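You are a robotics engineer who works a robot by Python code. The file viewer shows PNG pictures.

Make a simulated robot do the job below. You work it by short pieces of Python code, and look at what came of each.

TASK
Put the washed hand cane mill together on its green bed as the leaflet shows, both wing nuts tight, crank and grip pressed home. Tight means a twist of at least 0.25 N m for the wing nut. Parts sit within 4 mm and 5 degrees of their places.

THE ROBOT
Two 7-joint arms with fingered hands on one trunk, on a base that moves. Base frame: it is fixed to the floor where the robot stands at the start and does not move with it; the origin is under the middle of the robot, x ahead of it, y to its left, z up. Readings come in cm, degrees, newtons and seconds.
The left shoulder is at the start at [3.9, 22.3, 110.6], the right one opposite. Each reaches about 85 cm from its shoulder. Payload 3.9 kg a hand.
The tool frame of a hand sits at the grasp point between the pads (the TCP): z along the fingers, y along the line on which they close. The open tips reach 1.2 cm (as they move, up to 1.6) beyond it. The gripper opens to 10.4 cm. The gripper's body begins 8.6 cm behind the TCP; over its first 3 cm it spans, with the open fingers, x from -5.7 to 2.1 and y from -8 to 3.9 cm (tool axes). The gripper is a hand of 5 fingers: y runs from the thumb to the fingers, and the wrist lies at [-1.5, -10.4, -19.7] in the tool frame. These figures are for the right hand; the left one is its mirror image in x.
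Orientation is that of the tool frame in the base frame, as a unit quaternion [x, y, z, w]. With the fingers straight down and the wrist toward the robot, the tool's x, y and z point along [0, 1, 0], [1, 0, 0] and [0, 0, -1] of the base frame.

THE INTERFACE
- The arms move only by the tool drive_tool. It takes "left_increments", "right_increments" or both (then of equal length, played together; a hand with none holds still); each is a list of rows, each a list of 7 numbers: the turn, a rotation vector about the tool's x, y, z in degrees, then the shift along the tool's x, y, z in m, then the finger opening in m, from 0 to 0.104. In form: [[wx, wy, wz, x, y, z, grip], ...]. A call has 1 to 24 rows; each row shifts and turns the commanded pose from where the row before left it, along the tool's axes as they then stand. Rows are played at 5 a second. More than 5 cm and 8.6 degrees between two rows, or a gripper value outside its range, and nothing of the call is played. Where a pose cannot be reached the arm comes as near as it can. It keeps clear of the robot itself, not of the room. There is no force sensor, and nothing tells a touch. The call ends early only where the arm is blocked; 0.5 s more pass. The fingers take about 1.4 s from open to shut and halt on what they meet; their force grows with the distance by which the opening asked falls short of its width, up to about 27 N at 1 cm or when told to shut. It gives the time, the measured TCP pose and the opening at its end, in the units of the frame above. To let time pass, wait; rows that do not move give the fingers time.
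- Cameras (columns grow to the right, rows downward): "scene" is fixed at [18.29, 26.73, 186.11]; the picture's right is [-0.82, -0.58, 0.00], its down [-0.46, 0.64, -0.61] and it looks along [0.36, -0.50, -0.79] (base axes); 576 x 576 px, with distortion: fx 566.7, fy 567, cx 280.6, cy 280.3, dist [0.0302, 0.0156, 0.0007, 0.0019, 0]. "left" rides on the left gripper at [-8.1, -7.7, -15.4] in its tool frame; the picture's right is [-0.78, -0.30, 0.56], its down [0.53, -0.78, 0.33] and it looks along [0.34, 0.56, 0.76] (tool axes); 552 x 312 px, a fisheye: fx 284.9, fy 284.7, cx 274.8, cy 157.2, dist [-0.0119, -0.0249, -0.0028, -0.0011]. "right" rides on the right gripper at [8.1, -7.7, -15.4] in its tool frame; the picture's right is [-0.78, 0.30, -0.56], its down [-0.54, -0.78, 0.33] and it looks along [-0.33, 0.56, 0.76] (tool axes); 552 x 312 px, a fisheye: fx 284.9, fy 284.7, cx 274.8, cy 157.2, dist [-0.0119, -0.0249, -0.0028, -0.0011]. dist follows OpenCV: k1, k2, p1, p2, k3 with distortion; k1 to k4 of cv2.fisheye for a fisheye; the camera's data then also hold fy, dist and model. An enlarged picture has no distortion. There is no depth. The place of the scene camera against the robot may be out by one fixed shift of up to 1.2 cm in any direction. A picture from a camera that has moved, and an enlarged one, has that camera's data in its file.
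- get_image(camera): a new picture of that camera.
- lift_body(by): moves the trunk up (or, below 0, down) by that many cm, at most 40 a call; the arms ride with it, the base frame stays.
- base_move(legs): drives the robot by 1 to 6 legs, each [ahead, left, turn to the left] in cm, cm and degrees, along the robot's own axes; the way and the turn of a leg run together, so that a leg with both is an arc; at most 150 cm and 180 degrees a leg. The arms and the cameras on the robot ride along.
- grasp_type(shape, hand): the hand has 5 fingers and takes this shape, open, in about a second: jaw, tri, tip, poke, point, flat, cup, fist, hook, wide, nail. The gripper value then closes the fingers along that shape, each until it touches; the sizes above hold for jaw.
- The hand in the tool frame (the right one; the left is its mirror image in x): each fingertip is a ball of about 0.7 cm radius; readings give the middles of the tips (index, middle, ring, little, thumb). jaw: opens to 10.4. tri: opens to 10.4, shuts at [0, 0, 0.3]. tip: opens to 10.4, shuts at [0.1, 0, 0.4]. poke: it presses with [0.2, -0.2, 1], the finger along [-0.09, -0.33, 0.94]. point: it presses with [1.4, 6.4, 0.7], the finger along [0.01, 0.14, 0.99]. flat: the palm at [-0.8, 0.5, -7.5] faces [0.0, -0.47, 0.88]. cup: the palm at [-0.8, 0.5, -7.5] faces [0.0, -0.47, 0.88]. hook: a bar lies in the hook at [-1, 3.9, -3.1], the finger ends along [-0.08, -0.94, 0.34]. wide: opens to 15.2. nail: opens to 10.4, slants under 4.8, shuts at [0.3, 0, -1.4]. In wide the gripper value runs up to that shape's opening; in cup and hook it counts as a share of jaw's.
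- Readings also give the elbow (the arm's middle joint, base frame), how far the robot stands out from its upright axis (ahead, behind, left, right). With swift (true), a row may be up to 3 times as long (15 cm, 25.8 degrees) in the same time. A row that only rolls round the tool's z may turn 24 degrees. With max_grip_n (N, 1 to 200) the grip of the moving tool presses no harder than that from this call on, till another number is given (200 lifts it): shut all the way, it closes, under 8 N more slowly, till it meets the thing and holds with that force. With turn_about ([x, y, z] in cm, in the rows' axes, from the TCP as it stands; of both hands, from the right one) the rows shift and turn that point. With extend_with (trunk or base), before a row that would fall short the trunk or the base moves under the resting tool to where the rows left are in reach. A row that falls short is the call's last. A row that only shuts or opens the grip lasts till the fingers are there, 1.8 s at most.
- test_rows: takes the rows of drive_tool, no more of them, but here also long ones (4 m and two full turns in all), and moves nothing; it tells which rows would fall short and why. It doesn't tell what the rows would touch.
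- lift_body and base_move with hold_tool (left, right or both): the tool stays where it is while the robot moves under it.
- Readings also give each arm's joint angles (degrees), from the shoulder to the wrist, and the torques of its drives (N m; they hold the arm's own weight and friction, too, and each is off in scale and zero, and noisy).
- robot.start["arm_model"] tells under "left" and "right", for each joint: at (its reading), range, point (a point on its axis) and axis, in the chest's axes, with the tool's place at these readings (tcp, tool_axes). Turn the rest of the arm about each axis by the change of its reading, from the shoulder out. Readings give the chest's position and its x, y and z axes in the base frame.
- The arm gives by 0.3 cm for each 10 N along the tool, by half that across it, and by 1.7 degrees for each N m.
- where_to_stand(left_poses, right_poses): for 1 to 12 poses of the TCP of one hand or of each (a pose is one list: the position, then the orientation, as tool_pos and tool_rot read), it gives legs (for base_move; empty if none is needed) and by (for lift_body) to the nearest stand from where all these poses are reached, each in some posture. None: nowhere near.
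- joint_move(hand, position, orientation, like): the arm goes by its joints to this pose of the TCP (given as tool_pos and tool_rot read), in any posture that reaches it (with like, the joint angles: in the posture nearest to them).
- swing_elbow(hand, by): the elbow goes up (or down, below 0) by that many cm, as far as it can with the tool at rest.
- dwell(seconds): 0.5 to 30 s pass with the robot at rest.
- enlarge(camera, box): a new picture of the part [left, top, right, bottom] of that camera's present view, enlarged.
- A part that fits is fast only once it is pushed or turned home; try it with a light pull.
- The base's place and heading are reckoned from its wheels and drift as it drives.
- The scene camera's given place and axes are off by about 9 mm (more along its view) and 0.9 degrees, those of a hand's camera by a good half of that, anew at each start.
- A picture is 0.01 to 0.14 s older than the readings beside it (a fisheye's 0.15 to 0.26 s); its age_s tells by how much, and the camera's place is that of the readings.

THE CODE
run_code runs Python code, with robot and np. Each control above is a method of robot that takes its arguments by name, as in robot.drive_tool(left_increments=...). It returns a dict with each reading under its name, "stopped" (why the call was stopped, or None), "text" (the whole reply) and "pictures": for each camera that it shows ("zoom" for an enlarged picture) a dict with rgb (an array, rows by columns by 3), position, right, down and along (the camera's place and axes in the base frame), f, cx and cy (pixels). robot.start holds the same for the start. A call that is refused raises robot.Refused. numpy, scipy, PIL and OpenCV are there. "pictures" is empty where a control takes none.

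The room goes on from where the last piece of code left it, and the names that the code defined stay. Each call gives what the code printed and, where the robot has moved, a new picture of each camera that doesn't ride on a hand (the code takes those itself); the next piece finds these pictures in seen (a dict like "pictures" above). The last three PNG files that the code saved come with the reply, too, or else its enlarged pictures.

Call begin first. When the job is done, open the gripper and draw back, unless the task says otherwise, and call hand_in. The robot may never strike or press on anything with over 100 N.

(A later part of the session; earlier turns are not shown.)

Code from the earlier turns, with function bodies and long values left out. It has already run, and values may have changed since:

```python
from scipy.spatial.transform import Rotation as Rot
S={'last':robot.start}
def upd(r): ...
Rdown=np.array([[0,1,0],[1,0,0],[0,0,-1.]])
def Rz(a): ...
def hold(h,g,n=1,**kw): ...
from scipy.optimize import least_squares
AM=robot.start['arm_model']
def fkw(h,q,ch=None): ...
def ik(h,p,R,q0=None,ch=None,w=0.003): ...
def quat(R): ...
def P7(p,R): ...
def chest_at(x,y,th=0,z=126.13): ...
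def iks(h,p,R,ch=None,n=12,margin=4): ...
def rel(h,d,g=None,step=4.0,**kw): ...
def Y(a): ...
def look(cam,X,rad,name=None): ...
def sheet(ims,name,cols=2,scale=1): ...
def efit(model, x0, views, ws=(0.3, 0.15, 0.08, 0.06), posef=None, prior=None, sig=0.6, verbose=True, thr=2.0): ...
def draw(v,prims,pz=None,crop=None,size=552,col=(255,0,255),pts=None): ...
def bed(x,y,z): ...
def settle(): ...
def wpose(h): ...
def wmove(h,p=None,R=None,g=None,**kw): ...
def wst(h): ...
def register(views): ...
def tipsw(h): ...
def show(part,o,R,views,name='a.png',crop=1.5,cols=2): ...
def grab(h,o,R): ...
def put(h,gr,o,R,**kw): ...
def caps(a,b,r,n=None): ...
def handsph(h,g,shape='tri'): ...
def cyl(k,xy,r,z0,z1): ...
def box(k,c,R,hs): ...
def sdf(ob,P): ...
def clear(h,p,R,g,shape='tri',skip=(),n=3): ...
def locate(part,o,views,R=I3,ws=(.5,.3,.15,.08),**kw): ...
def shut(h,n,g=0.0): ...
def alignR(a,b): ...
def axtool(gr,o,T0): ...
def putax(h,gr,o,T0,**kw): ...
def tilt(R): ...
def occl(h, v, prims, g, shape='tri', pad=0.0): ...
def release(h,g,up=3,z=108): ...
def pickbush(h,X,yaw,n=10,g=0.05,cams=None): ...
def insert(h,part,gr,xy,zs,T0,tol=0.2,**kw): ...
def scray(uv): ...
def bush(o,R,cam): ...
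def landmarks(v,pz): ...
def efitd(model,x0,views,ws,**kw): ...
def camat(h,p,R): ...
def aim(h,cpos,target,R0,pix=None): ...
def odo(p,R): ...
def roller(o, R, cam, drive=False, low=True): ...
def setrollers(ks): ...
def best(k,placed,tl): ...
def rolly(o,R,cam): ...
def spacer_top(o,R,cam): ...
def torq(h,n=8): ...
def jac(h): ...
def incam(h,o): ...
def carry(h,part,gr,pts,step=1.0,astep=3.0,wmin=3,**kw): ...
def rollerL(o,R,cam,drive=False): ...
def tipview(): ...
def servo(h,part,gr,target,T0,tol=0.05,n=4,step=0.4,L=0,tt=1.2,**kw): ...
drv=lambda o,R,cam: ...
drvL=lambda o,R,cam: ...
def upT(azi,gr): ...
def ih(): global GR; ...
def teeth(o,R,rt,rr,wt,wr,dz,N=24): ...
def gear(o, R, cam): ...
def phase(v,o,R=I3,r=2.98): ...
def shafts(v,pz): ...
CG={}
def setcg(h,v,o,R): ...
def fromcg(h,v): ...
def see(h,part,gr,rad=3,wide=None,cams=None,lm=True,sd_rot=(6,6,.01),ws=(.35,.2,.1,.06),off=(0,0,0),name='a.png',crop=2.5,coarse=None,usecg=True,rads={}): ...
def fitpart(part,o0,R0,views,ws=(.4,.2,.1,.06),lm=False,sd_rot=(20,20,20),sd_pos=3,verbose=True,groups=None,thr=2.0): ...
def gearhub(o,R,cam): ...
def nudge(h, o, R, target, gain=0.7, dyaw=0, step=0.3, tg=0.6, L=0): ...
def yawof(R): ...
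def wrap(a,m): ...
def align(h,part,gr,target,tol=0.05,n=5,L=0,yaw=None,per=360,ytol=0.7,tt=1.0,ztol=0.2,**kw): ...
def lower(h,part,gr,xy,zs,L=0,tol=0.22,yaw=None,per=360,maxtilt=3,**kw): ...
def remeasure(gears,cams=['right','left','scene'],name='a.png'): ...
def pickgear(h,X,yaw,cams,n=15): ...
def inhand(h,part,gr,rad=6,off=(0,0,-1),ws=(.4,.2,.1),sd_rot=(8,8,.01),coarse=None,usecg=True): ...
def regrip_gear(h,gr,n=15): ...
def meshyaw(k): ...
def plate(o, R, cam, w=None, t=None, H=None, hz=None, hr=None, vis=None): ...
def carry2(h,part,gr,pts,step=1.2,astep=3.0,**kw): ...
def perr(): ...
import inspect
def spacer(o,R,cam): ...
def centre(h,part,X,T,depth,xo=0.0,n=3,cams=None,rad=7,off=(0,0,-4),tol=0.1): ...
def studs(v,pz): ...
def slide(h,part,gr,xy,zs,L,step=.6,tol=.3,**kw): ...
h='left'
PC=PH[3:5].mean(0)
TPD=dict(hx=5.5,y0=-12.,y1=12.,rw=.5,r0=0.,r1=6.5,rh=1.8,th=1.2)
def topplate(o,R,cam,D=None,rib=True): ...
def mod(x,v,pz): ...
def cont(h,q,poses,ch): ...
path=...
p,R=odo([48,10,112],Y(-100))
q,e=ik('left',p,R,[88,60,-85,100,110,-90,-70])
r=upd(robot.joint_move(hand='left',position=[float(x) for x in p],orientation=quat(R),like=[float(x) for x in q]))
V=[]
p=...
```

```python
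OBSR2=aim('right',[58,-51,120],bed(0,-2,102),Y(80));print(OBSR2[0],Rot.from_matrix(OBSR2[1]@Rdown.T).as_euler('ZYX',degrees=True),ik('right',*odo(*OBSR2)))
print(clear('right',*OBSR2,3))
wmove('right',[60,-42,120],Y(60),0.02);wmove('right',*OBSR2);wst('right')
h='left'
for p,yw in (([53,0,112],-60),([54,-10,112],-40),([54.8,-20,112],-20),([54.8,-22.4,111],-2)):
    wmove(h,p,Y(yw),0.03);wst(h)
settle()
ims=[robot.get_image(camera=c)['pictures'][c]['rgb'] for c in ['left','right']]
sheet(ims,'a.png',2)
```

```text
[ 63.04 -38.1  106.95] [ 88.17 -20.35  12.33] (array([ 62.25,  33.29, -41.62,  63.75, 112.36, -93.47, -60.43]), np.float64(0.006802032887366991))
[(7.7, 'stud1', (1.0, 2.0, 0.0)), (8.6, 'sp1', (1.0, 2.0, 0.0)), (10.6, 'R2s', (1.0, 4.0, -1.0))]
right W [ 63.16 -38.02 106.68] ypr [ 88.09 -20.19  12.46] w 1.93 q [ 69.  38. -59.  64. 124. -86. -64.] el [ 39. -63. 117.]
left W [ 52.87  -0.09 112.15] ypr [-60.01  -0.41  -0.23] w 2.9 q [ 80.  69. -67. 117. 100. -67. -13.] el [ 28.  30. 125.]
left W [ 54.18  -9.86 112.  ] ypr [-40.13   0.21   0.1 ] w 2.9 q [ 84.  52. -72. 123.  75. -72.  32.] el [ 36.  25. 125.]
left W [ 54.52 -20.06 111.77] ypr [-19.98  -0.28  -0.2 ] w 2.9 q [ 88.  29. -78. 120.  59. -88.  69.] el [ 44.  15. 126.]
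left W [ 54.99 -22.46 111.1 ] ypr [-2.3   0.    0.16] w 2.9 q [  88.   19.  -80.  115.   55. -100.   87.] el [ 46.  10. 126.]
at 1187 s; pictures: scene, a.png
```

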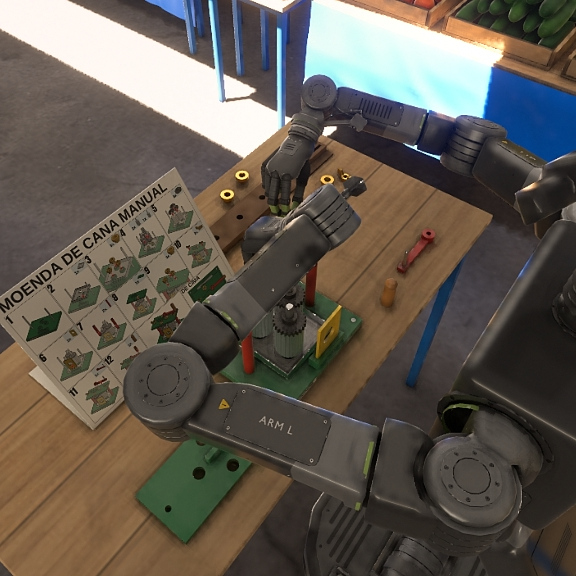

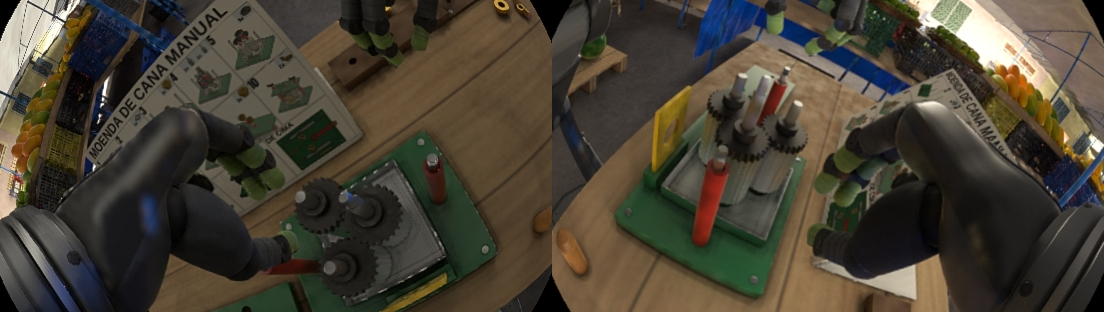

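```python
OBSR2=aim('right',[60,-57,121],bed(0,-2,102),Y(80));print(OBSR2[0])
wmove('right',*OBSR2);wst('right')
for p,yw in (([54.8,-20,112],-20),([54,-10,112],-40),([53,0,112],-60),([52,7,97],-65),([52,7,96],-120),([52,7,96],-170),([49.6,3.3,94],-182)):
    wmove(h,p,Y(yw),0.04);wst(h)
settle()
a=[look(h,PC,14),look(h,PC+[0,-1,1],6),look('scene',PC,14)]
TO,TR=fitpart(topplate,np.array([49.7,4.7,87.25]),Rz(177.98),a,sd_rot=(.1,.1,1));show(topplate,TO,TR,a,crop=None,cols=3)
```

```text
[ 64.32 -43.06 108.79]
right W [ 64.29 -42.9  108.77] ypr [ 89.03 -24.44  14.07] w 1.93 q [ 71.  37. -56.  51. 127. -97. -71.] el [ 40. -63. 119.]
left W [ 54.76 -20.12 112.15] ypr [-19.66   0.02   0.57] w 3.85 q [ 89.  29. -78. 119.  60. -88.  68.] el [ 44.  15. 126.]
left W [ 53.77  -9.57 111.67] ypr [-39.98  -0.01  -0.51] w 3.85 q [ 83.  54. -72. 124.  75. -70.  32.] el [ 35.  26. 125.]
left W [ 53.19  -0.25 112.18] ypr [-60.12  -0.2    0.3 ] w 3.85 q [ 81.  68. -69. 117. 100. -66. -13.] el [ 28.  30. 125.]
left W [52.01  7.15 96.79] ypr [-64.74  -0.09  -0.14] w 3.85 q [ 60.  76. -74. 109. 104. -50. -42.] el [ 23.  32. 122.]
left W [51.93  6.88 96.17] ypr [-120.05   -0.14   -0.08] w 3.85 q [ 66.  60. -75.  88. 115. -86. -95.] el [ 31.  28. 120.]
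left W [52.06  6.83 95.99] ypr [-170.05    0.19   -0.31] w 3.85 q [  74.   47.  -85.   82.  106. -108. -132.] el [ 37.  23. 120.]
left W [49.75  3.2  94.09] ypr [178.19  -0.41  -0.07] w 3.85 q [  74.   44.  -89.   89.  105. -107. -134.] el [ 38.  22. 120.]
fit n 453 inl 0.83 med px 0.43
 part [49.69  4.69 87.26] ypr [178.09  -0.05   0.03] sd [0.05 0.05 0.06 0.07 0.07 0.05]
at 1199 s; pictures: scene, a.png
```

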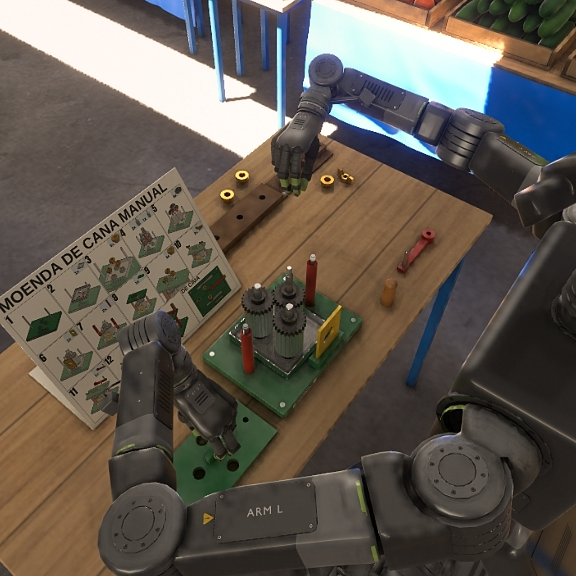

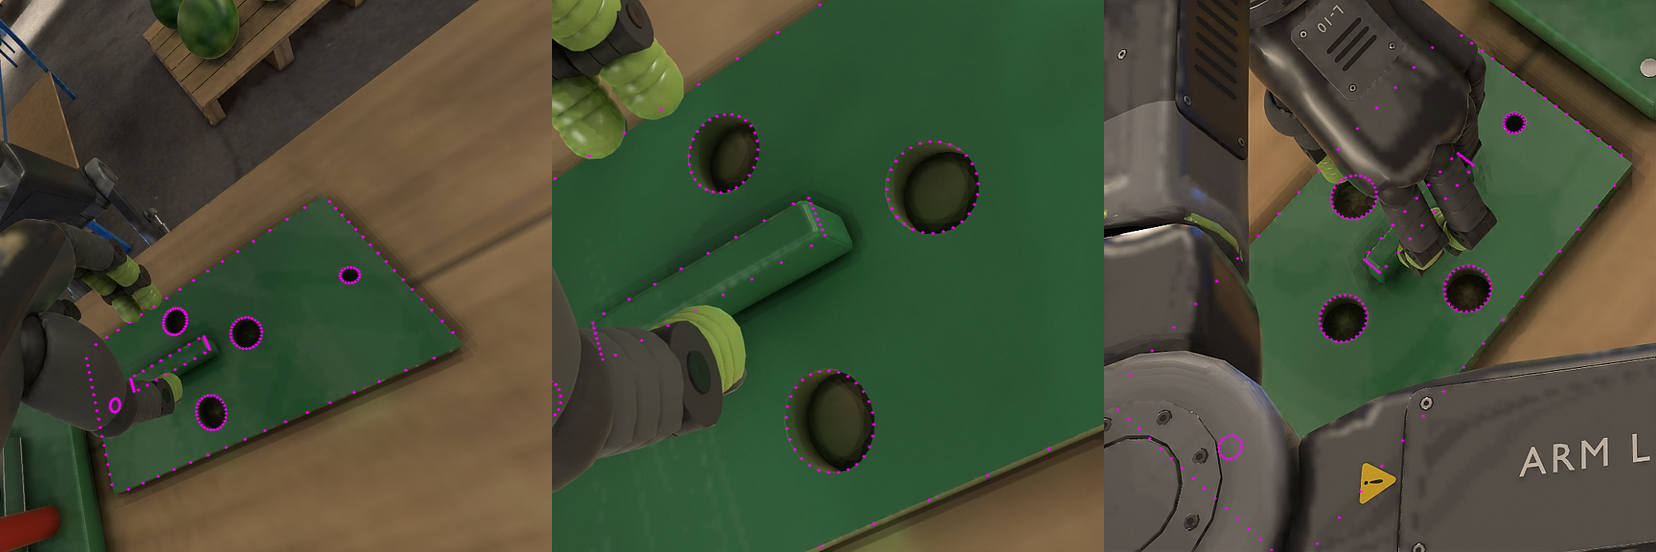

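```python
yw=yawof(TR)-360;X=TO+TR@[0,1.2,1.4]
wmove(h,X+[0,0,2],Y(yw),0.03,step=1.5);settle()
a=[look(h,PC+[0,2,0],11),look(h,PC+[0,-1,1],6),look('scene',PC,14)]
TO,TR=fitpart(topplate,TO,TR,a,sd_rot=(.1,.1,1));X=TO+TR@[0,1.2,1.4]
wmove(h,X,Y(yw),0.03,step=.5);settle();wst(h);print(grab(h,TO,TR)[0],tipsw(h))
hold(h,0.016,2);hold(h,0.0,4,max_grip_n=25);upd(robot.dwell(seconds=1.0));print(S['last']['left_grip_width'],S['last']['left_fingertips'])
gr=grab(h,TO,TR);CG.pop(h,None)
kt=dict(rad=10,off=(0,2,0),lm=False,sd_rot=(4,4,4),crop=None,cams=['left','scene'],rads={'scene':14})
gr=see(h,topplate,gr,**kt);print(see.pose[0])
rel(h,[0,0,1.2],step=.4)
gr=see(h,topplate,gr,**kt);print(see.pose[0]);wst(h)
```

```text
fit n 365 inl 0.78 med px 0.43
 part [49.63  4.7  87.32] ypr [178.02  -0.03  -0.01] sd [0.05 0.05 0.07 0.07 0.08 0.05]
left W [49.39  3.6  88.91] ypr [178.35  -0.32   0.  ] w 3.01 q [  70.   42.  -92.   86.  102. -102. -138.] el [ 38.  21. 117.]
[-1.11 -0.22  1.59] [[47.22  4.55 88.51]
 [47.14  2.89 88.51]
 [50.03  1.12 94.47]
 [50.12 -0.13 95.15]
 [51.6   3.54 88.54]]
0.38 [[-0.73, 0.79, 0.41], [0.51, 0.88, 0.29], [2.54, -0.5, -6.52], [3.61, -0.64, -6.99], [-0.02, -1.01, 0.21]]
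n 275 inl 0.83 bed [-5.92 28.29 87.37] tilt [0.07 0.01] yaw 178.1 in hand [-1.1  -0.25  1.5 ] dev [ 0.11 -0.04 -0.16 -0.03  0.04  0.02]
[49.66  4.72 87.37]
n 69 inl 0.62 bed [-6.1  28.21 88.77] tilt [-0.25 -2.46] yaw 178.7 in hand [-1.23  0.    1.24] dev [ 0.05 -0.17  0.12  0.02 -0.02  0.01]
[49.48  4.65 88.77]
left W [49.45  3.41 90.01] ypr [178.19  -0.32   0.01] w 0.01 q [  71.   43.  -91.   86.  102. -103. -136.] el [ 38.  22. 118.]
at 1210 s; pictures: scene, a.png
```

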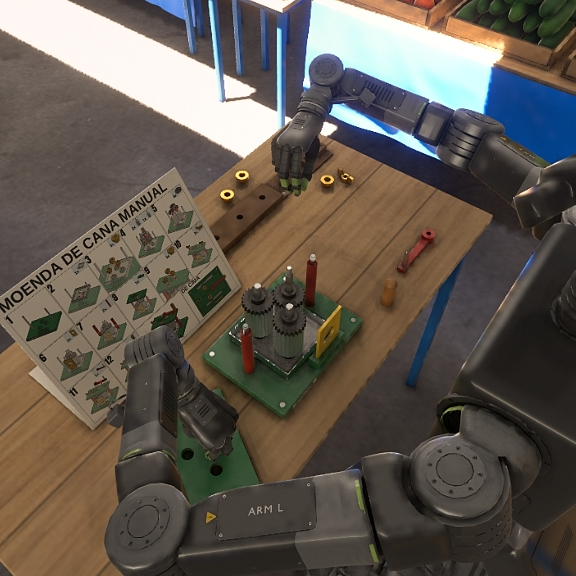

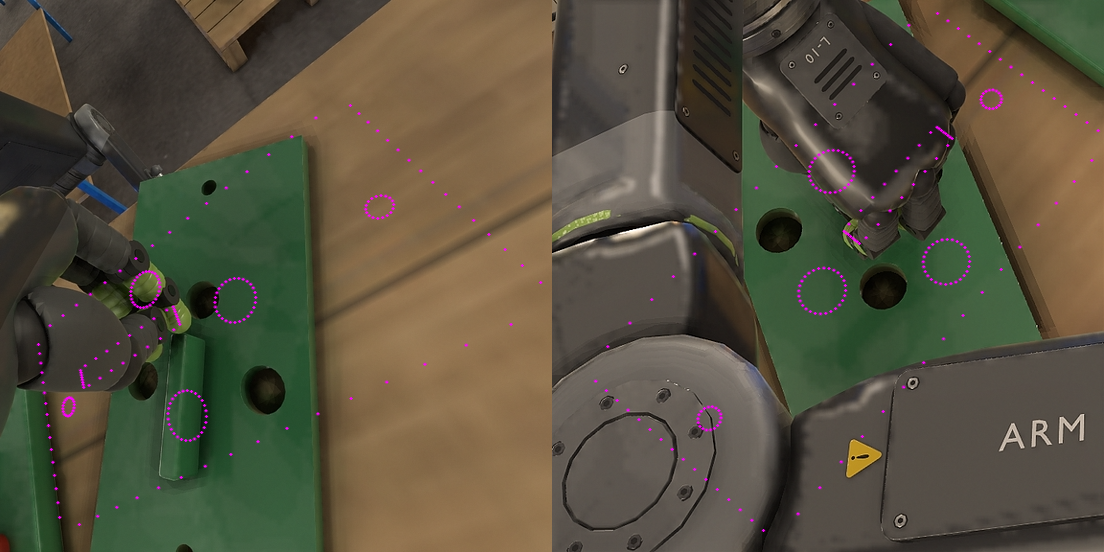

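```python
print(S['last']['left_fingertips'])
rel(h,[0,0,6],step=1);hold(h,0.04,2)
wmove(h,[50,10,102],Y(-130));settle()
a=[look(h,[51,4,87],16),look('scene',[51,4,87],18)];sheet(a,'a.png')
```

```text
[[-0.87, 0.07, 0.17], [1.02, -0.52, -0.36], [2.54, -0.41, -6.6], [3.61, -0.64, -6.99], [-0.13, 0.82, -0.3]]
at 1216 s; pictures: scene, a.png
```

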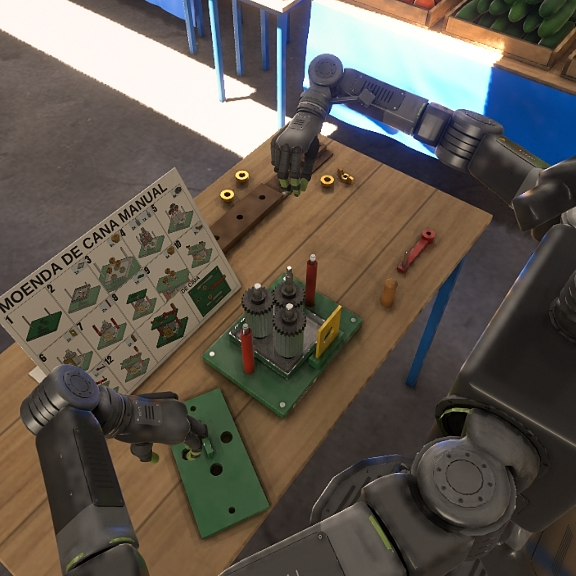

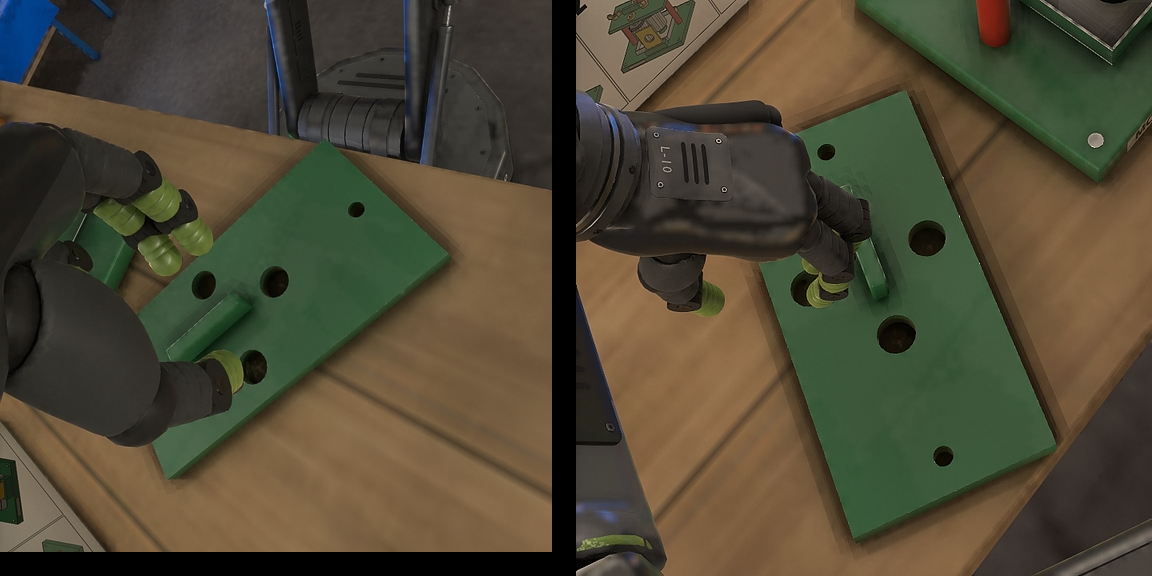

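```python
v=a[1]
def px(v,u,w): return v.onz((u,w),87.25)
print(v.rgb.shape)
Hs=np.array([v.onz(np.array(uv,float),87.25) for uv in [(826-576,152),(943-576,456),(927-576,238),(896-576,334)]]);print(Hs)
TO=(Hs[0]+Hs[1])/2;d=Hs[0]-Hs[1];TR=Rz(np.degrees(np.arctan2(d[1],d[0]))-90)
TO,TR=fitpart(topplate,TO,TR,a,sd_rot=(.1,.1,1));show(topplate,TO,TR,a,crop=None,cols=3)
```

```text
(576, 576, 3)
[[58.68 -1.21 87.25]
 [41.27  8.62 87.25]
 [50.06 -0.61 87.25]
 [47.8   4.94 87.25]]
fit n 370 inl 0.90 med px 0.22
 part [49.96  3.68 87.3 ] ypr [-119.4    -0.03   -0.02] sd [0.05 0.05 0.06 0.08 0.07 0.04]
at 1216 s; pictures: a.png
```

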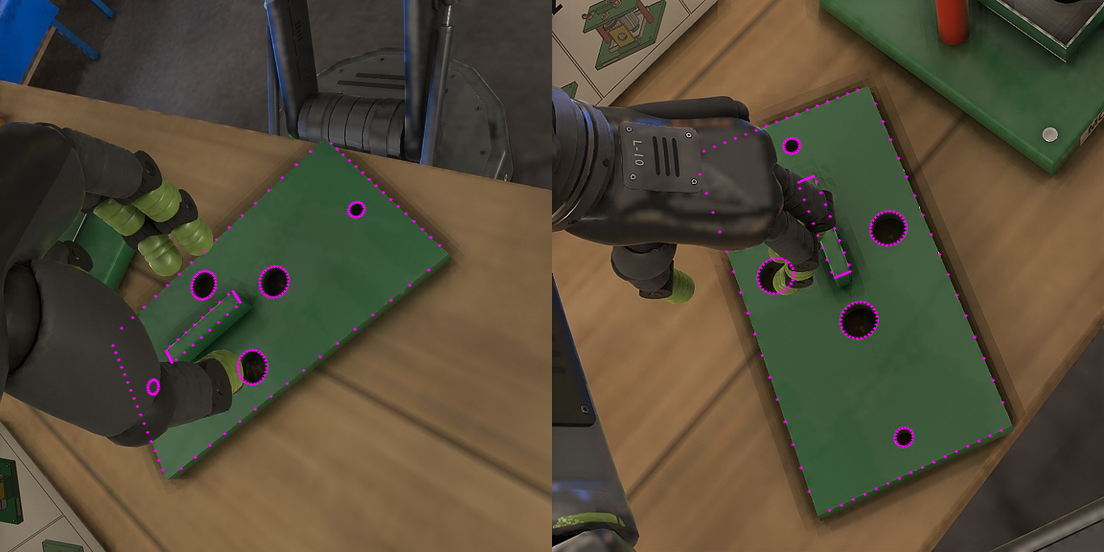

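```python
def griprib(yy=1.5,zz=1.3):
    global TO,TR
    yw=yawof(TR);X=TO+TR@[0,yy,zz]
    wmove(h,X+[0,0,2],Y(yw),0.03,step=2);settle()
    a=[look(h,TO+TR@[0,-2,0],11),look(h,TO+TR@[0,1,1],6),look('scene',TO,14)]
    TO,TR=fitpart(topplate,TO,TR,a,sd_rot=(.1,.1,1),verbose=False);X=TO+TR@[0,yy,zz]
    wmove(h,X,Y(yawof(TR)),0.03,step=.5)
    for i in range(3):
        settle();a=[look(h,TO+TR@[0,-2,0],11),look(h,TO+TR@[0,1,1],6),look('scene',TO,14)]
        o,R=fitpart(topplate,TO,TR,a,sd_rot=(.1,.1,1),verbose=False);p,T=wpose(h);e=R.T@(p-o)-[0,yy,zz];print('inl %.2f'%efit.inl,'TCP err in plate',e)
        if abs(e[0])<.1 and abs(e[1])<.15 and abs(e[2])<.15: break
        rel(h,-.8*R@e,step=.3)
    CG.pop(h,None);return grab(h,o,R)
gr=griprib()
for g in (0.016,0.011,0.007,0.003):
    hold(h,g,3,max_grip_n=200);settle();print(g,S['last']['left_grip_width'],np.array(S['last']['left_fingertips'])[[0,1,4]].tolist())
kt=dict(rad=10,off=TR@[0,-2,0],lm=False,sd_rot=(4,4,4),crop=None,cams=['left','scene'],rads={'scene':14})
gr=see(h,topplate,gr,**kt);print(see.pose[0])
```

```text
inl 0.78 TCP err in plate [ 0.02 -0.23  0.03]
inl 0.78 TCP err in plate [-0.03  0.08  0.12]
0.016 1.76 [[-0.77, 1.51, 0.35], [0.88, 1.43, 0.46], [0.03, -1.63, 0.2]]
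0.011 1.3 [[-0.77, 1.22, 0.43], [0.88, 1.15, 0.3], [-0.1, -0.91, 0.08]]
0.007 1.14 [[-0.86, 1.12, 0.29], [0.88, 1.07, 0.28], [-0.1, -0.91, 0.08]]
0.003 0.91 [[-0.79, 1.11, 0.41], [0.82, 1.1, 0.26], [-0.12, -0.9, 0.21]]
n 322 inl 0.84 bed [-5.59 27.25 87.22] tilt [0.13 0.11] yaw -119.4 in hand [-1.59 -0.1   1.27] dev [-0.01  0.24 -0.02  0.03  0.09  0.02]
[49.96  3.67 87.22]
at 1229 s; pictures: scene, a.png
```

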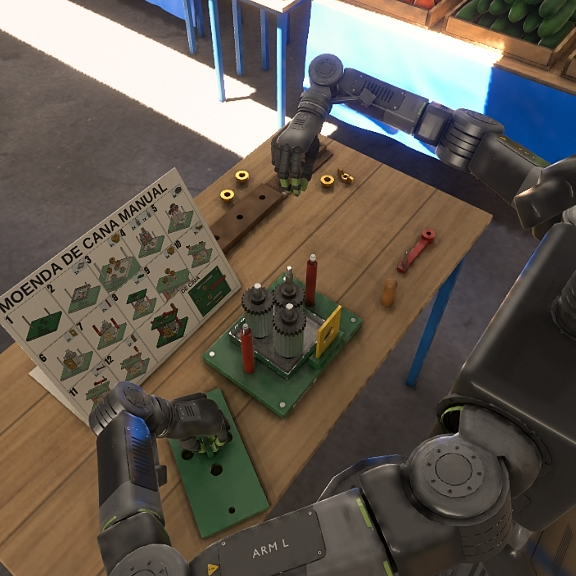

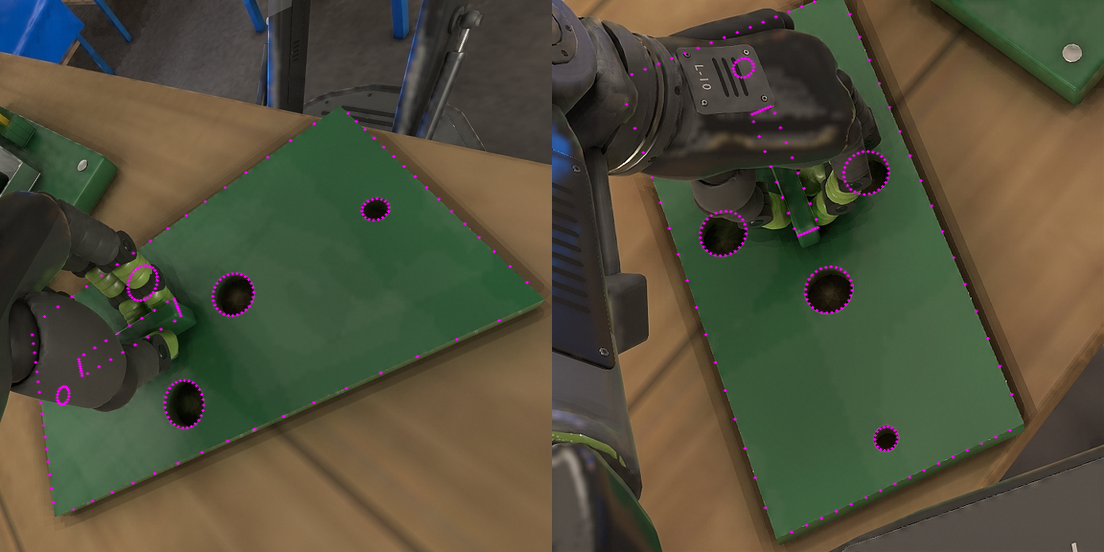

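```python
t0=torq(h,3)
for i in range(3):
    rel(h,[0,0,.4],step=.2);gr=see(h,topplate,gr,ws=(.6,.35,.2,.1,.06),**kt);print(see.pose[0],S['last']['left_grip_width'],np.array(S['last']['left_fingertips'])[[0,1,4]].tolist())
    if efit.inl<.6 or np.abs(tilt(see.pose[1])).max()>3 or abs(yawof(see.pose[1])+119.4)>5: break
t1=torq(h,3);J=jac(h);print(t1-t0,J[2].round(3),'Fz',np.linalg.lstsq(J[2:3,:4].T,(t1-t0)[:4],rcond=None)[0])
```

```text
n 319 inl 0.82 bed [-5.5  27.43 87.21] tilt [0.06 0.3 ] yaw -118.7 in hand [-1.57 -0.08  1.62] dev [ 0.04  0.13 -0.06  0.03  0.06  0.05]
[50.05  3.85 87.21] 0.89 [[-0.79, 1.11, 0.41], [0.82, 1.1, 0.26], [-0.12, -0.9, 0.21]]
n 324 inl 0.84 bed [-5.52 27.34 87.58] tilt [-1.52  1.06] yaw -118.7 in hand [-1.45 -0.11  1.54] dev [ 0.    0.21 -0.18  0.01  0.01  0.05]
[50.03  3.77 87.58] 0.85 [[-0.79, 1.11, 0.41], [0.82, 1.1, 0.26], [-0.12, -0.9, 0.21]]
n 309 inl 0.75 bed [-5.51 27.46 88.31] tilt [-3.    0.88] yaw -118.3 in hand [-1.58 -0.14  1.41] dev [-0.07  0.2   0.1  -0.08 -0.1  -0.08]
[50.04  3.89 88.31] 0.79 [[-0.86, 1.03, 0.4], [0.85, 1.04, 0.41], [-0.03, -0.96, 0.19]]
[ 1.61 -1.23  1.53  1.4   1.19 -0.46  0.09] [ 0.37  0.01  0.29  0.08  0.1  -0.02  0.01] Fz [4.97]
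at 1237 s; pictures: scene, a.png
```

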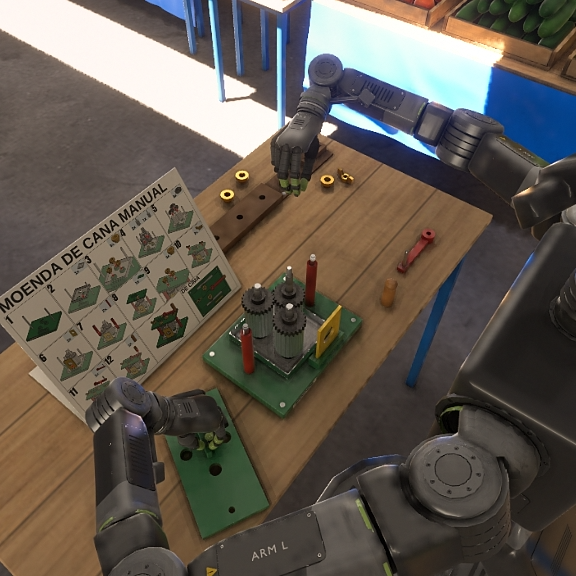

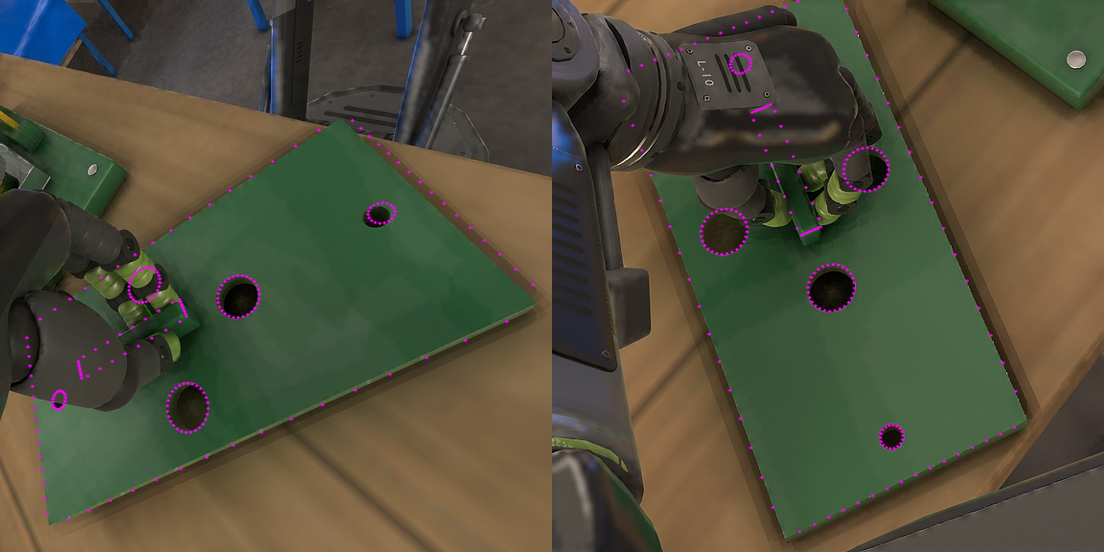

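```python
def pr_(): 
    o,R=see.pose;print('   o',o,'ypr',Rot.from_matrix(R).as_euler('ZYX',degrees=True),'low',min((o+R@[sx*6,sy*12,-1.2])[2] for sx in(1,-1) for sy in(1,-1)).round(2),'w',S['last'][h+'_grip_width'],np.array(S['last'][h+'_fingertips'])[[0,1,4]].tolist())
kt['sd_rot']=(6,6,4);kt['ws']=(.8,.6,.35,.2,.1,.06)
gr=see(h,topplate,gr,**kt);pr_()
for i in range(2):
    rel(h,[0,0,.4],step=.2);gr=see(h,topplate,gr,**kt);pr_()
```

```text
n 341 inl 0.82 bed [-5.41 27.4  87.21] tilt [0.11 0.33] yaw -118.2 in hand [-1.68 -0.28  3.03] dev [ 0.02  0.07 -0.02  0.03  0.04  0.02]
   o [50.14  3.83 87.21] ypr [-118.18   -0.34    0.06] low 85.96 w 0.64 [[-0.83, 0.61, 0.19], [0.91, 0.69, 0.37], [-0.11, -0.44, 0.1]]
n 333 inl 0.83 bed [-5.44 27.39 87.22] tilt [0.12 0.38] yaw -118.2 in hand [-1.54 -0.21  3.15] dev [ 0.04  0.26 -0.03 -0.02  0.04  0.05]
   o [50.12  3.81 87.22] ypr [-118.17   -0.39    0.08] low 85.97 w 0.35 [[-0.95, 0.89, 0.4], [0.89, 0.57, 0.21], [-0.04, -1.02, 0.35]]
n 340 inl 0.85 bed [-5.43 27.39 87.24] tilt [0.04 0.2 ] yaw -118.2 in hand [-1.67 -0.25  3.33] dev [ 0.07  0.17 -0.07  0.01  0.04  0.08]
   o [50.12  3.81 87.24] ypr [-118.18   -0.19    0.06] low 86.01 w 0.35 [[-0.89, 0.81, 0.39], [0.85, 0.92, 0.4], [-0.04, -1.02, 0.35]]
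at 1240 s; pictures: scene, a.png
```

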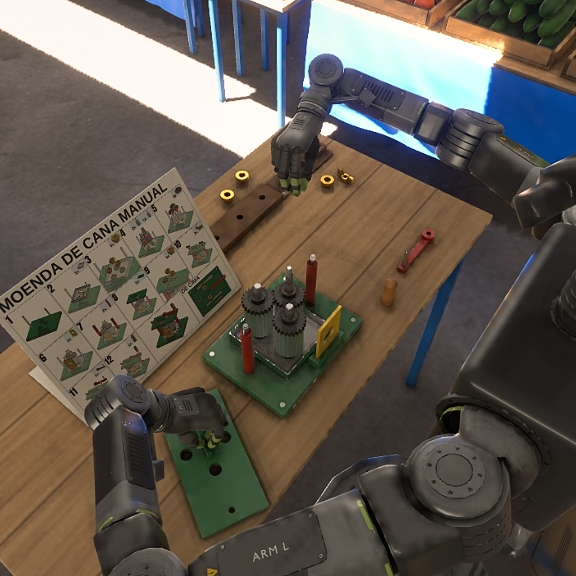

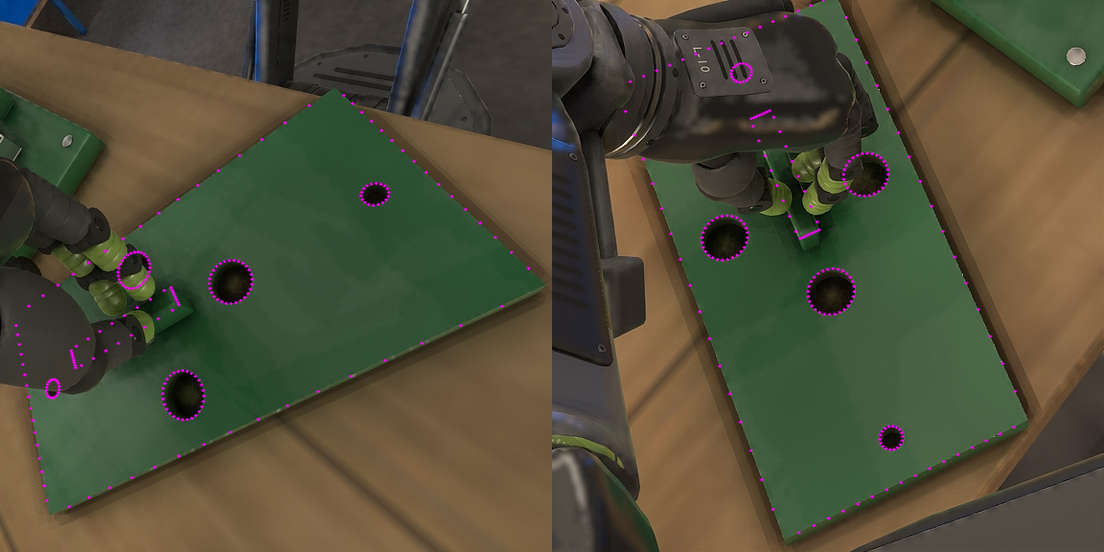

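```python
TO,TR=see.pose;TR=Rz(yawof(TR));TO=np.r_[TO[:2],87.24]
hold(h,0.03,2);rel(h,[0,0,3],step=1.5)
r=upd(robot.grasp_type(shape='jaw',hand='left'));hold(h,0.03,4)
print(S['last']['left_fingertips'])
gr=griprib(0.95,1.25)
for g in (0.016,0.011,0.007,0.003):
    hold(h,g,3,max_grip_n=200);settle();print(g,S['last']['left_grip_width'],np.array(S['last']['left_fingertips']).tolist())
gr=see(h,topplate,gr,**kt);pr_()
```

```text
[[-0.61, 2.19, 0.41], [1.08, 2.26, 0.4], [2.77, 2.3, 0.09], [4.19, 2.51, -1.21], [0.03, -2.29, 0.19]]
inl 0.73 TCP err in plate [-0.07 -0.08 -0.08]
0.016 1.34 [[-0.59, 1.25, 0.41], [1.04, 1.31, 0.35], [2.9, 1.21, 0.05], [4.33, 1.13, -1.09], [0.0, -1.32, 0.28]]
0.011 0.99 [[-0.59, 1.25, 0.41], [1.04, 1.31, 0.35], [2.74, 1.25, 0.03], [4.29, 1.43, -1.17], [0.0, -1.29, 0.25]]
0.007 0.77 [[-0.64, 1.11, 0.37], [1.1, 1.17, 0.44], [2.77, 1.12, 0.05], [4.29, 0.95, -1.3], [0.0, -1.01, 0.39]]
0.003 0.61 [[-0.59, 1.02, 0.41], [1.09, 1.05, 0.3], [2.77, 1.12, 0.05], [4.3, 0.93, -1.23], [-0.02, -0.88, 0.22]]
n 300 inl 0.85 bed [-5.42 27.44 87.23] tilt [0.06 0.15] yaw -117.9 in hand [-0.85 -0.06  1.32] dev [-0.02  0.23 -0.05  0.01  0.02  0.02]
   o [50.13  3.86 87.23] ypr [-117.92   -0.16    0.02] low 86.0 w 0.75 [[-0.6, 1.03, 0.4], [1.07, 1.14, 0.33], [-0.02, -0.88, 0.22]]
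at 1257 s; pictures: scene, a.png
```

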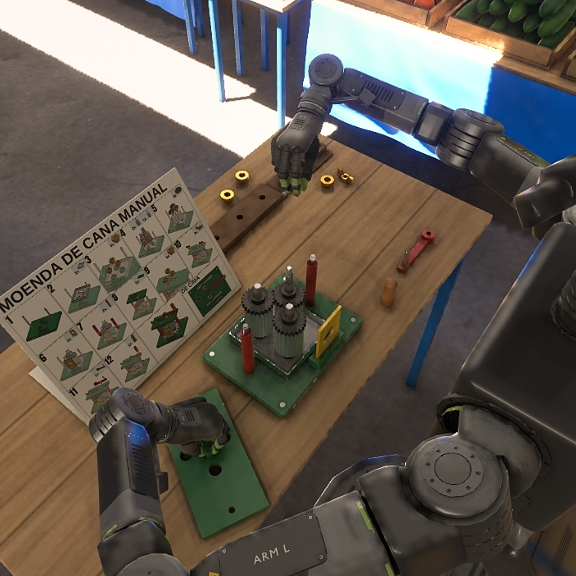

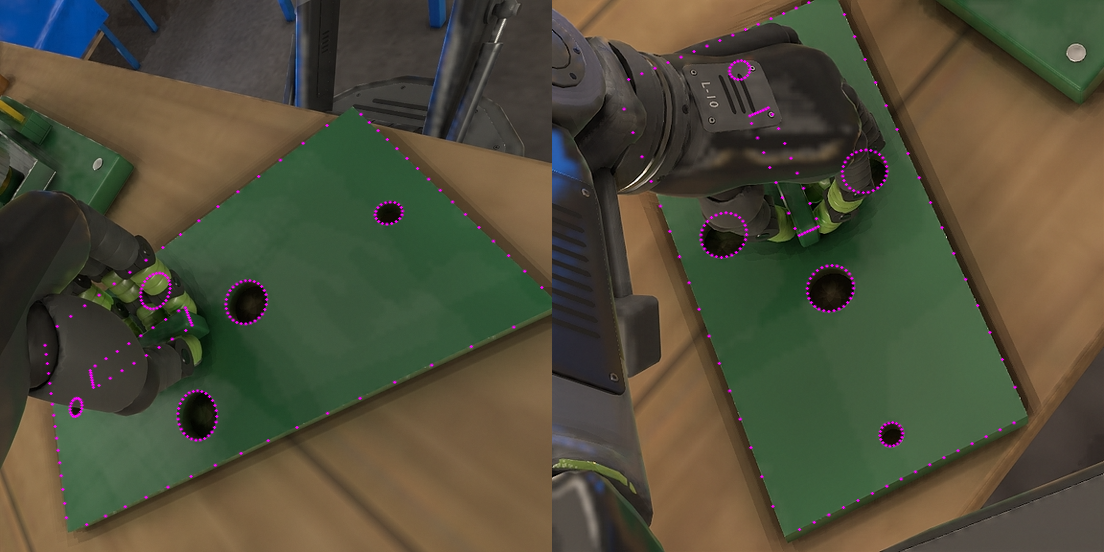

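```python
t0=torq(h,2)
for i in range(3):
    rel(h,[0,0,.4],step=.2);gr=see(h,topplate,gr,**kt);pr_()
    if efit.inl<.6 or np.abs(tilt(see.pose[1])).max()>3.5 or abs(yawof(see.pose[1])+118)>10: break
print(S['last']['left_fingertips'])
```

```text
n 301 inl 0.86 bed [-5.33 27.52 87.18] tilt [0.17 0.25] yaw -117.3 in hand [-0.89 -0.13  1.49] dev [-0.03  0.14 -0.01  0.04  0.02 -0.  ]
   o [50.22  3.94 87.18] ypr [-117.31   -0.3    -0.04] low 85.94 w 0.74 [[-0.6, 1.03, 0.4], [1.07, 1.14, 0.33], [-0.02, -0.97, 0.14]]
n 299 inl 0.82 bed [-5.33 27.54 87.23] tilt [0.15 0.22] yaw -117.2 in hand [-1.09 -0.07  1.75] dev [-0.04  0.2  -0.02  0.01  0.03 -0.02]
   o [50.23  3.96 87.23] ypr [-117.17   -0.27   -0.03] low 86.0 w 0.72 [[-0.74, 0.94, 0.33], [1.07, 1.15, 0.27], [-0.02, -1.01, 0.25]]
n 314 inl 0.82 bed [-5.36 27.51 87.23] tilt [0.11 0.27] yaw -117.3 in hand [-0.94 -0.14  2.26] dev [ 0.04  0.23 -0.02 -0.    0.03  0.05]
   o [50.19  3.93 87.23] ypr [-117.32   -0.29    0.03] low 86.0 w 0.61 [[-0.54, 1.0, 0.39], [1.06, 1.07, 0.36], [-0.13, -1.01, 0.31]]
[[-0.54, 1.0, 0.39], [1.06, 1.07, 0.36], [2.81, 1.01, -0.01], [4.24, 0.74, -1.2], [-0.13, -1.01, 0.31]]
at 1262 s; pictures: scene, a.png
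```

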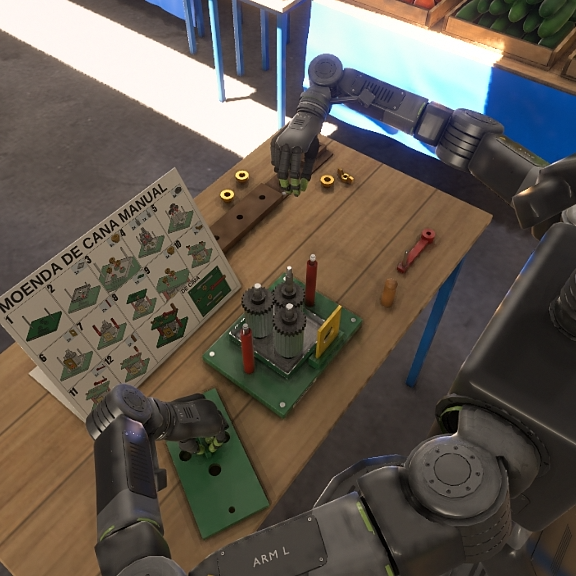

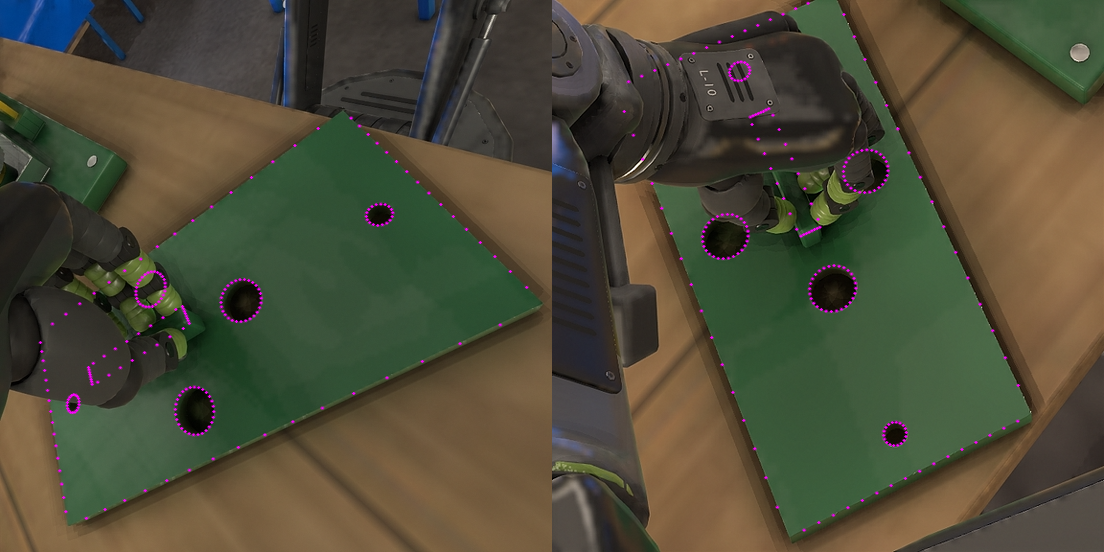

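```python
t1=torq(h,6);hold(h,0.025,3);t2=torq(h,6);J=jac(h)
print('t0',t0,'\nt1',t1,'\nt2',t2,'\nJz',J[2].round(3),'\nt1-t2',t1-t2)
print('F',np.linalg.lstsq(J.T,(t1-t2),rcond=0.02)[0])
rel(h,[0,0,1],step=.3);tu=torq(h,4);rel(h,[0,0,-.6],step=.3);td=torq(h,4);print('up',tu,'down',td)
print(robot.start['text'][:200] if 'text' in robot.start else '')
```

```text
t0 [12.06  5.53  5.74  1.66  0.2  -0.16  0.01] 
t1 [13.1   4.3   6.95  2.82  1.   -0.18 -0.04] 
t2 [12.01  4.47  5.94  2.31  0.53 -0.14 -0.09] 
Jz [ 0.37  0.01  0.29  0.08  0.1  -0.02  0.01] 
t1-t2 [ 1.09 -0.17  1.01  0.51  0.47 -0.05  0.05]
F [-0.55 -0.55  3.37 -0.03 -0.07  0.06]
up [11.92  4.26  5.95  2.21  0.55 -0.11 -0.1 ] down [12.    4.68  5.96  2.32  0.54 -0.16 -0.08]
time_s: 0.0
left_tool_pos: [50.29, -3.46, 124.52]
left_tool_rot: [0.707, 0.707, -0.001, -0.001]
left_grip_width: 10.38
left_shape: jaw
left_fingertips: [[-0.6, 5.82, 0.3], [1.08, 5.89, 0.41], [2.75, 5
at 1275 s; pictures: scene
```

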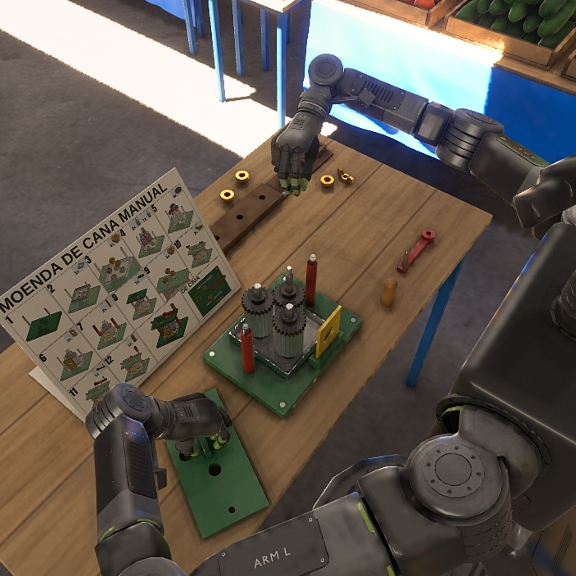

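```python
def force(h,t0,n=2):
    t=torq(h,n);J=jac(h);W=np.array([1,1,1,1.5,2,4,4.]);A=np.r_[J.T*W[:,None],np.diag([.02,.02,.02,.5,.5,.5])]
    return np.linalg.lstsq(A,np.r_[(t-t0)*W,np.zeros(6)],rcond=None)[0]
def flat(): 
    global TO,TR
    o,R=see.pose;TO=np.r_[o[:2],87.24];TR=Rz(yawof(R))
def testlift(steps=(.4,.4,.4),t0=None):
    global gr
    y0=yawof(see.pose[1])
    for d in steps:
        rel(h,[0,0,d],step=.2);gr=see(h,topplate,gr,**kt);pr_()
        if t0 is not None: print('   F',force(h,t0,1))
        if efit.inl<.6 or np.abs(tilt(see.pose[1])).max()>3.5 or abs(yawof(see.pose[1])-y0)>10 or gr[0][2]>1.9: print('fail');return False
    return True
flat();gr=griprib(1.05,1.2);t0=torq(h,3)
hold(h,0.014,3,max_grip_n=200);hold(h,0.0,3);upd(robot.dwell(seconds=1.5));print(S['last']['left_grip_width'],S['last']['left_fingertips'])
gr=see(h,topplate,gr,**kt);pr_();print('F',force(h,t0))
testlift(t0=t0)
```

```text
inl 0.78 TCP err in plate [0.07 0.15 0.04]
inl 0.76 TCP err in plate [-0.09  0.04 -0.01]
0.25 [[-0.67, 0.99, 0.36], [1.06, 1.01, 0.37], [2.71, 0.97, 0.0], [4.25, 0.85, -1.23], [0.01, -0.86, 0.36]]
n 309 inl 0.85 bed [-5.33 27.64 87.22] tilt [0.08 0.18] yaw -116.8 in hand [-1.02 -0.14  1.25] dev [ 0.06  0.17 -0.01  0.05  0.08 -0.01]
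   o [50.23  4.06 87.22] ypr [-116.83   -0.2     0.01] low 86.0 w 0.25 [[-0.67, 0.99, 0.36], [1.06, 1.01, 0.37], [0.01, -0.86, 0.36]]
F [ 2.7   1.13 -2.3  -0.07  0.23  0.14]
n 309 inl 0.85 bed [-5.21 27.64 87.22] tilt [0.05 0.19] yaw -114.3 in hand [-1.03 -0.05  1.3 ] dev [-0.    0.22 -0.14 -0.19 -0.11 -0.26]
   o [50.35  4.06 87.22] ypr [-114.33   -0.19    0.03] low 86.0 w 0.26 [[-0.13, 0.9, 0.4], [0.93, 1.02, 0.41], [0.06, -0.91, 0.23]]
   F [-0.11 -0.46  6.68 -0.08 -0.03  0.1 ]
n 315 inl 0.83 bed [-5.31 27.5  87.68] tilt [-1.66  0.16] yaw -107.9 in hand [-1.09  0.13  1.24] dev [ 0.04  0.24 -0.07  0.1   0.1   0.01]
   o [50.25  3.92 87.68] ypr [-107.93    0.36    1.63] low 86.1 w 0.26 [[-0.27, 1.03, 0.51], [1.08, 1.01, 0.39], [0.04, -0.83, 0.23]]
   F [-0.95  1.13  8.14 -0.22 -0.16  0.12]
n 307 inl 0.86 bed [-5.2  27.68 88.07] tilt [-3.49 -1.21] yaw -115.2 in hand [-0.98 -0.06  1.38] dev [-0.04  0.2  -0.19  0.09  0.05  0.01]
   o [50.36  4.1  88.07] ypr [-115.24    2.59    2.64] low 86.05 w 0.19 [[-0.88, 0.99, 0.41], [1.14, 1.02, 0.51], [0.0, -0.84, 0.3]]
   F [ 2.98 -0.49  6.85 -0.11  0.63 -0.17]
at 1293 s; pictures: scene, a.png
```

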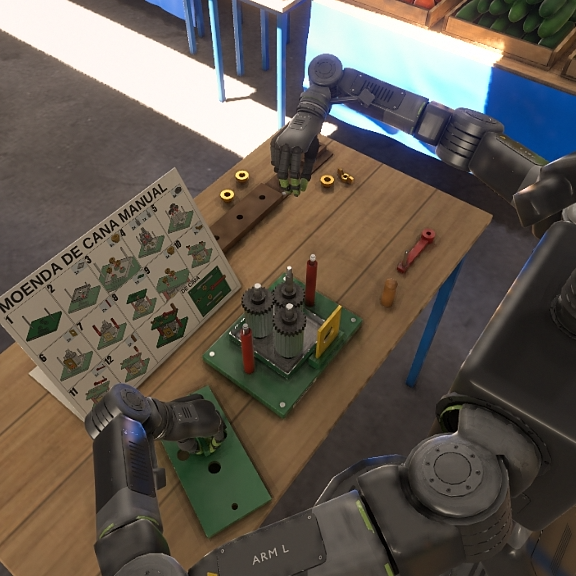

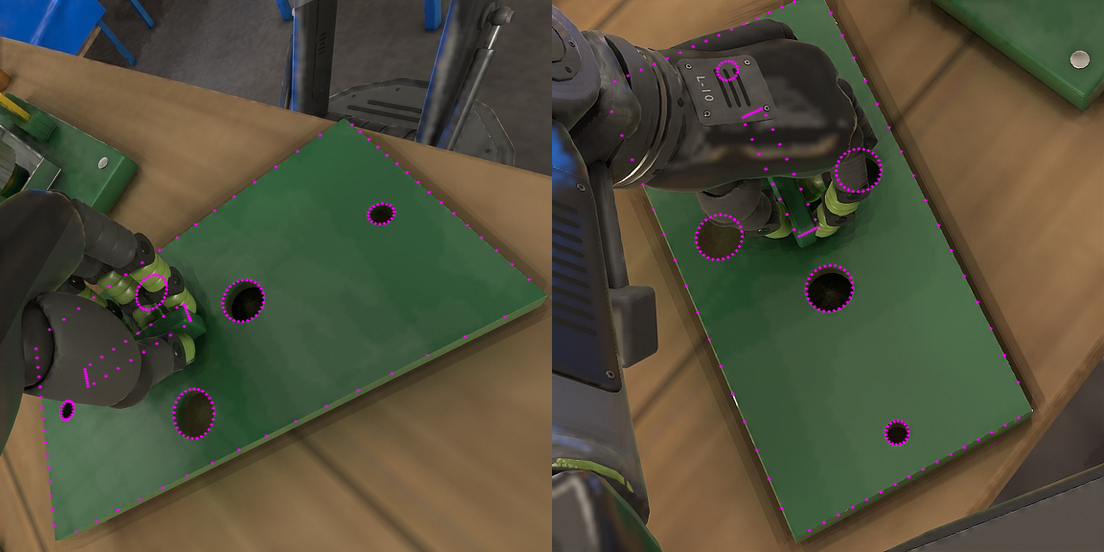

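```python
for i in range(4):
    gr=see(h,topplate,gr,**kt);pr_();print('   ',S['last']['left_fingertips'][2:4])
    if gr[0][2]>1.8: break
else:
    testlift((.4,.4),t0=t0)
```

```text
n 311 inl 0.80 bed [-5.05 27.49 88.09] tilt [-3.56 -0.83] yaw -111.3 in hand [-0.76  0.03  1.37] dev [-0.04  0.22 -0.2   0.12  0.1   0.2 ]
   o [50.51  3.9  88.09] ypr [-111.32    2.07    3.02] low 86.04 w 0.28 [[-0.34, 1.14, 0.37], [1.14, 1.02, 0.51], [0.08, -0.94, 0.28]]
    [[2.8, 0.85, -0.06], [4.09, 0.79, -1.31]]
n 310 inl 0.83 bed [-5.04 27.49 88.05] tilt [-3.54 -0.82] yaw -111.3 in hand [-0.75  0.04  1.4 ] dev [-0.02  0.2  -0.15  0.05  0.02  0.03]
   o [50.51  3.9  88.05] ypr [-111.34    2.05    3.  ] low 86.01 w 0.28 [[-0.34, 1.14, 0.37], [1.14, 1.02, 0.51], [0.08, -0.94, 0.28]]
    [[2.8, 0.85, -0.06], [4.09, 0.79, -1.31]]
n 308 inl 0.83 bed [-5.04 27.49 88.05] tilt [-3.57 -0.85] yaw -111.3 in hand [-0.74  0.03  1.4 ] dev [-0.02  0.2  -0.15  0.03  0.03  0.04]
   o [50.51  3.9  88.05] ypr [-111.32    2.1     3.02] low 86.0 w 0.28 [[-0.34, 1.14, 0.37], [1.14, 1.02, 0.51], [0.08, -0.94, 0.28]]
    [[2.8, 0.85, -0.06], [4.09, 0.79, -1.31]]
n 306 inl 0.82 bed [-5.04 27.49 88.04] tilt [-3.55 -0.79] yaw -111.3 in hand [-0.75  0.04  1.41] dev [-0.02  0.21 -0.15  0.03  0.03  0.02]
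   o [50.52  3.91 88.04] ypr [-111.3     2.03    3.02] low 85.99 w 0.24 [[-0.34, 1.14, 0.37], [1.14, 1.02, 0.51], [0.08, -0.94, 0.28]]
    [[2.8, 0.85, -0.06], [4.17, 0.75, -1.28]]
n 310 inl 0.83 bed [-5.05 27.59 88.48] tilt [-5.3  -1.09] yaw -110.9 in hand [-0.86 -0.01  1.44] dev [-0.    0.24 -0.05  0.02  0.05  0.03]
   o [50.51  4.   88.48] ypr [-110.91    2.92    4.56] low 86.02 w 0.27 [[-0.34, 1.14, 0.37], [1.14, 1.02, 0.51], [0.09, -0.92, 0.25]]
   F [ 0.72  0.15  8.46 -0.05  0.23 -0.07]
fail
at 1297 s; pictures: scene, a.png
```

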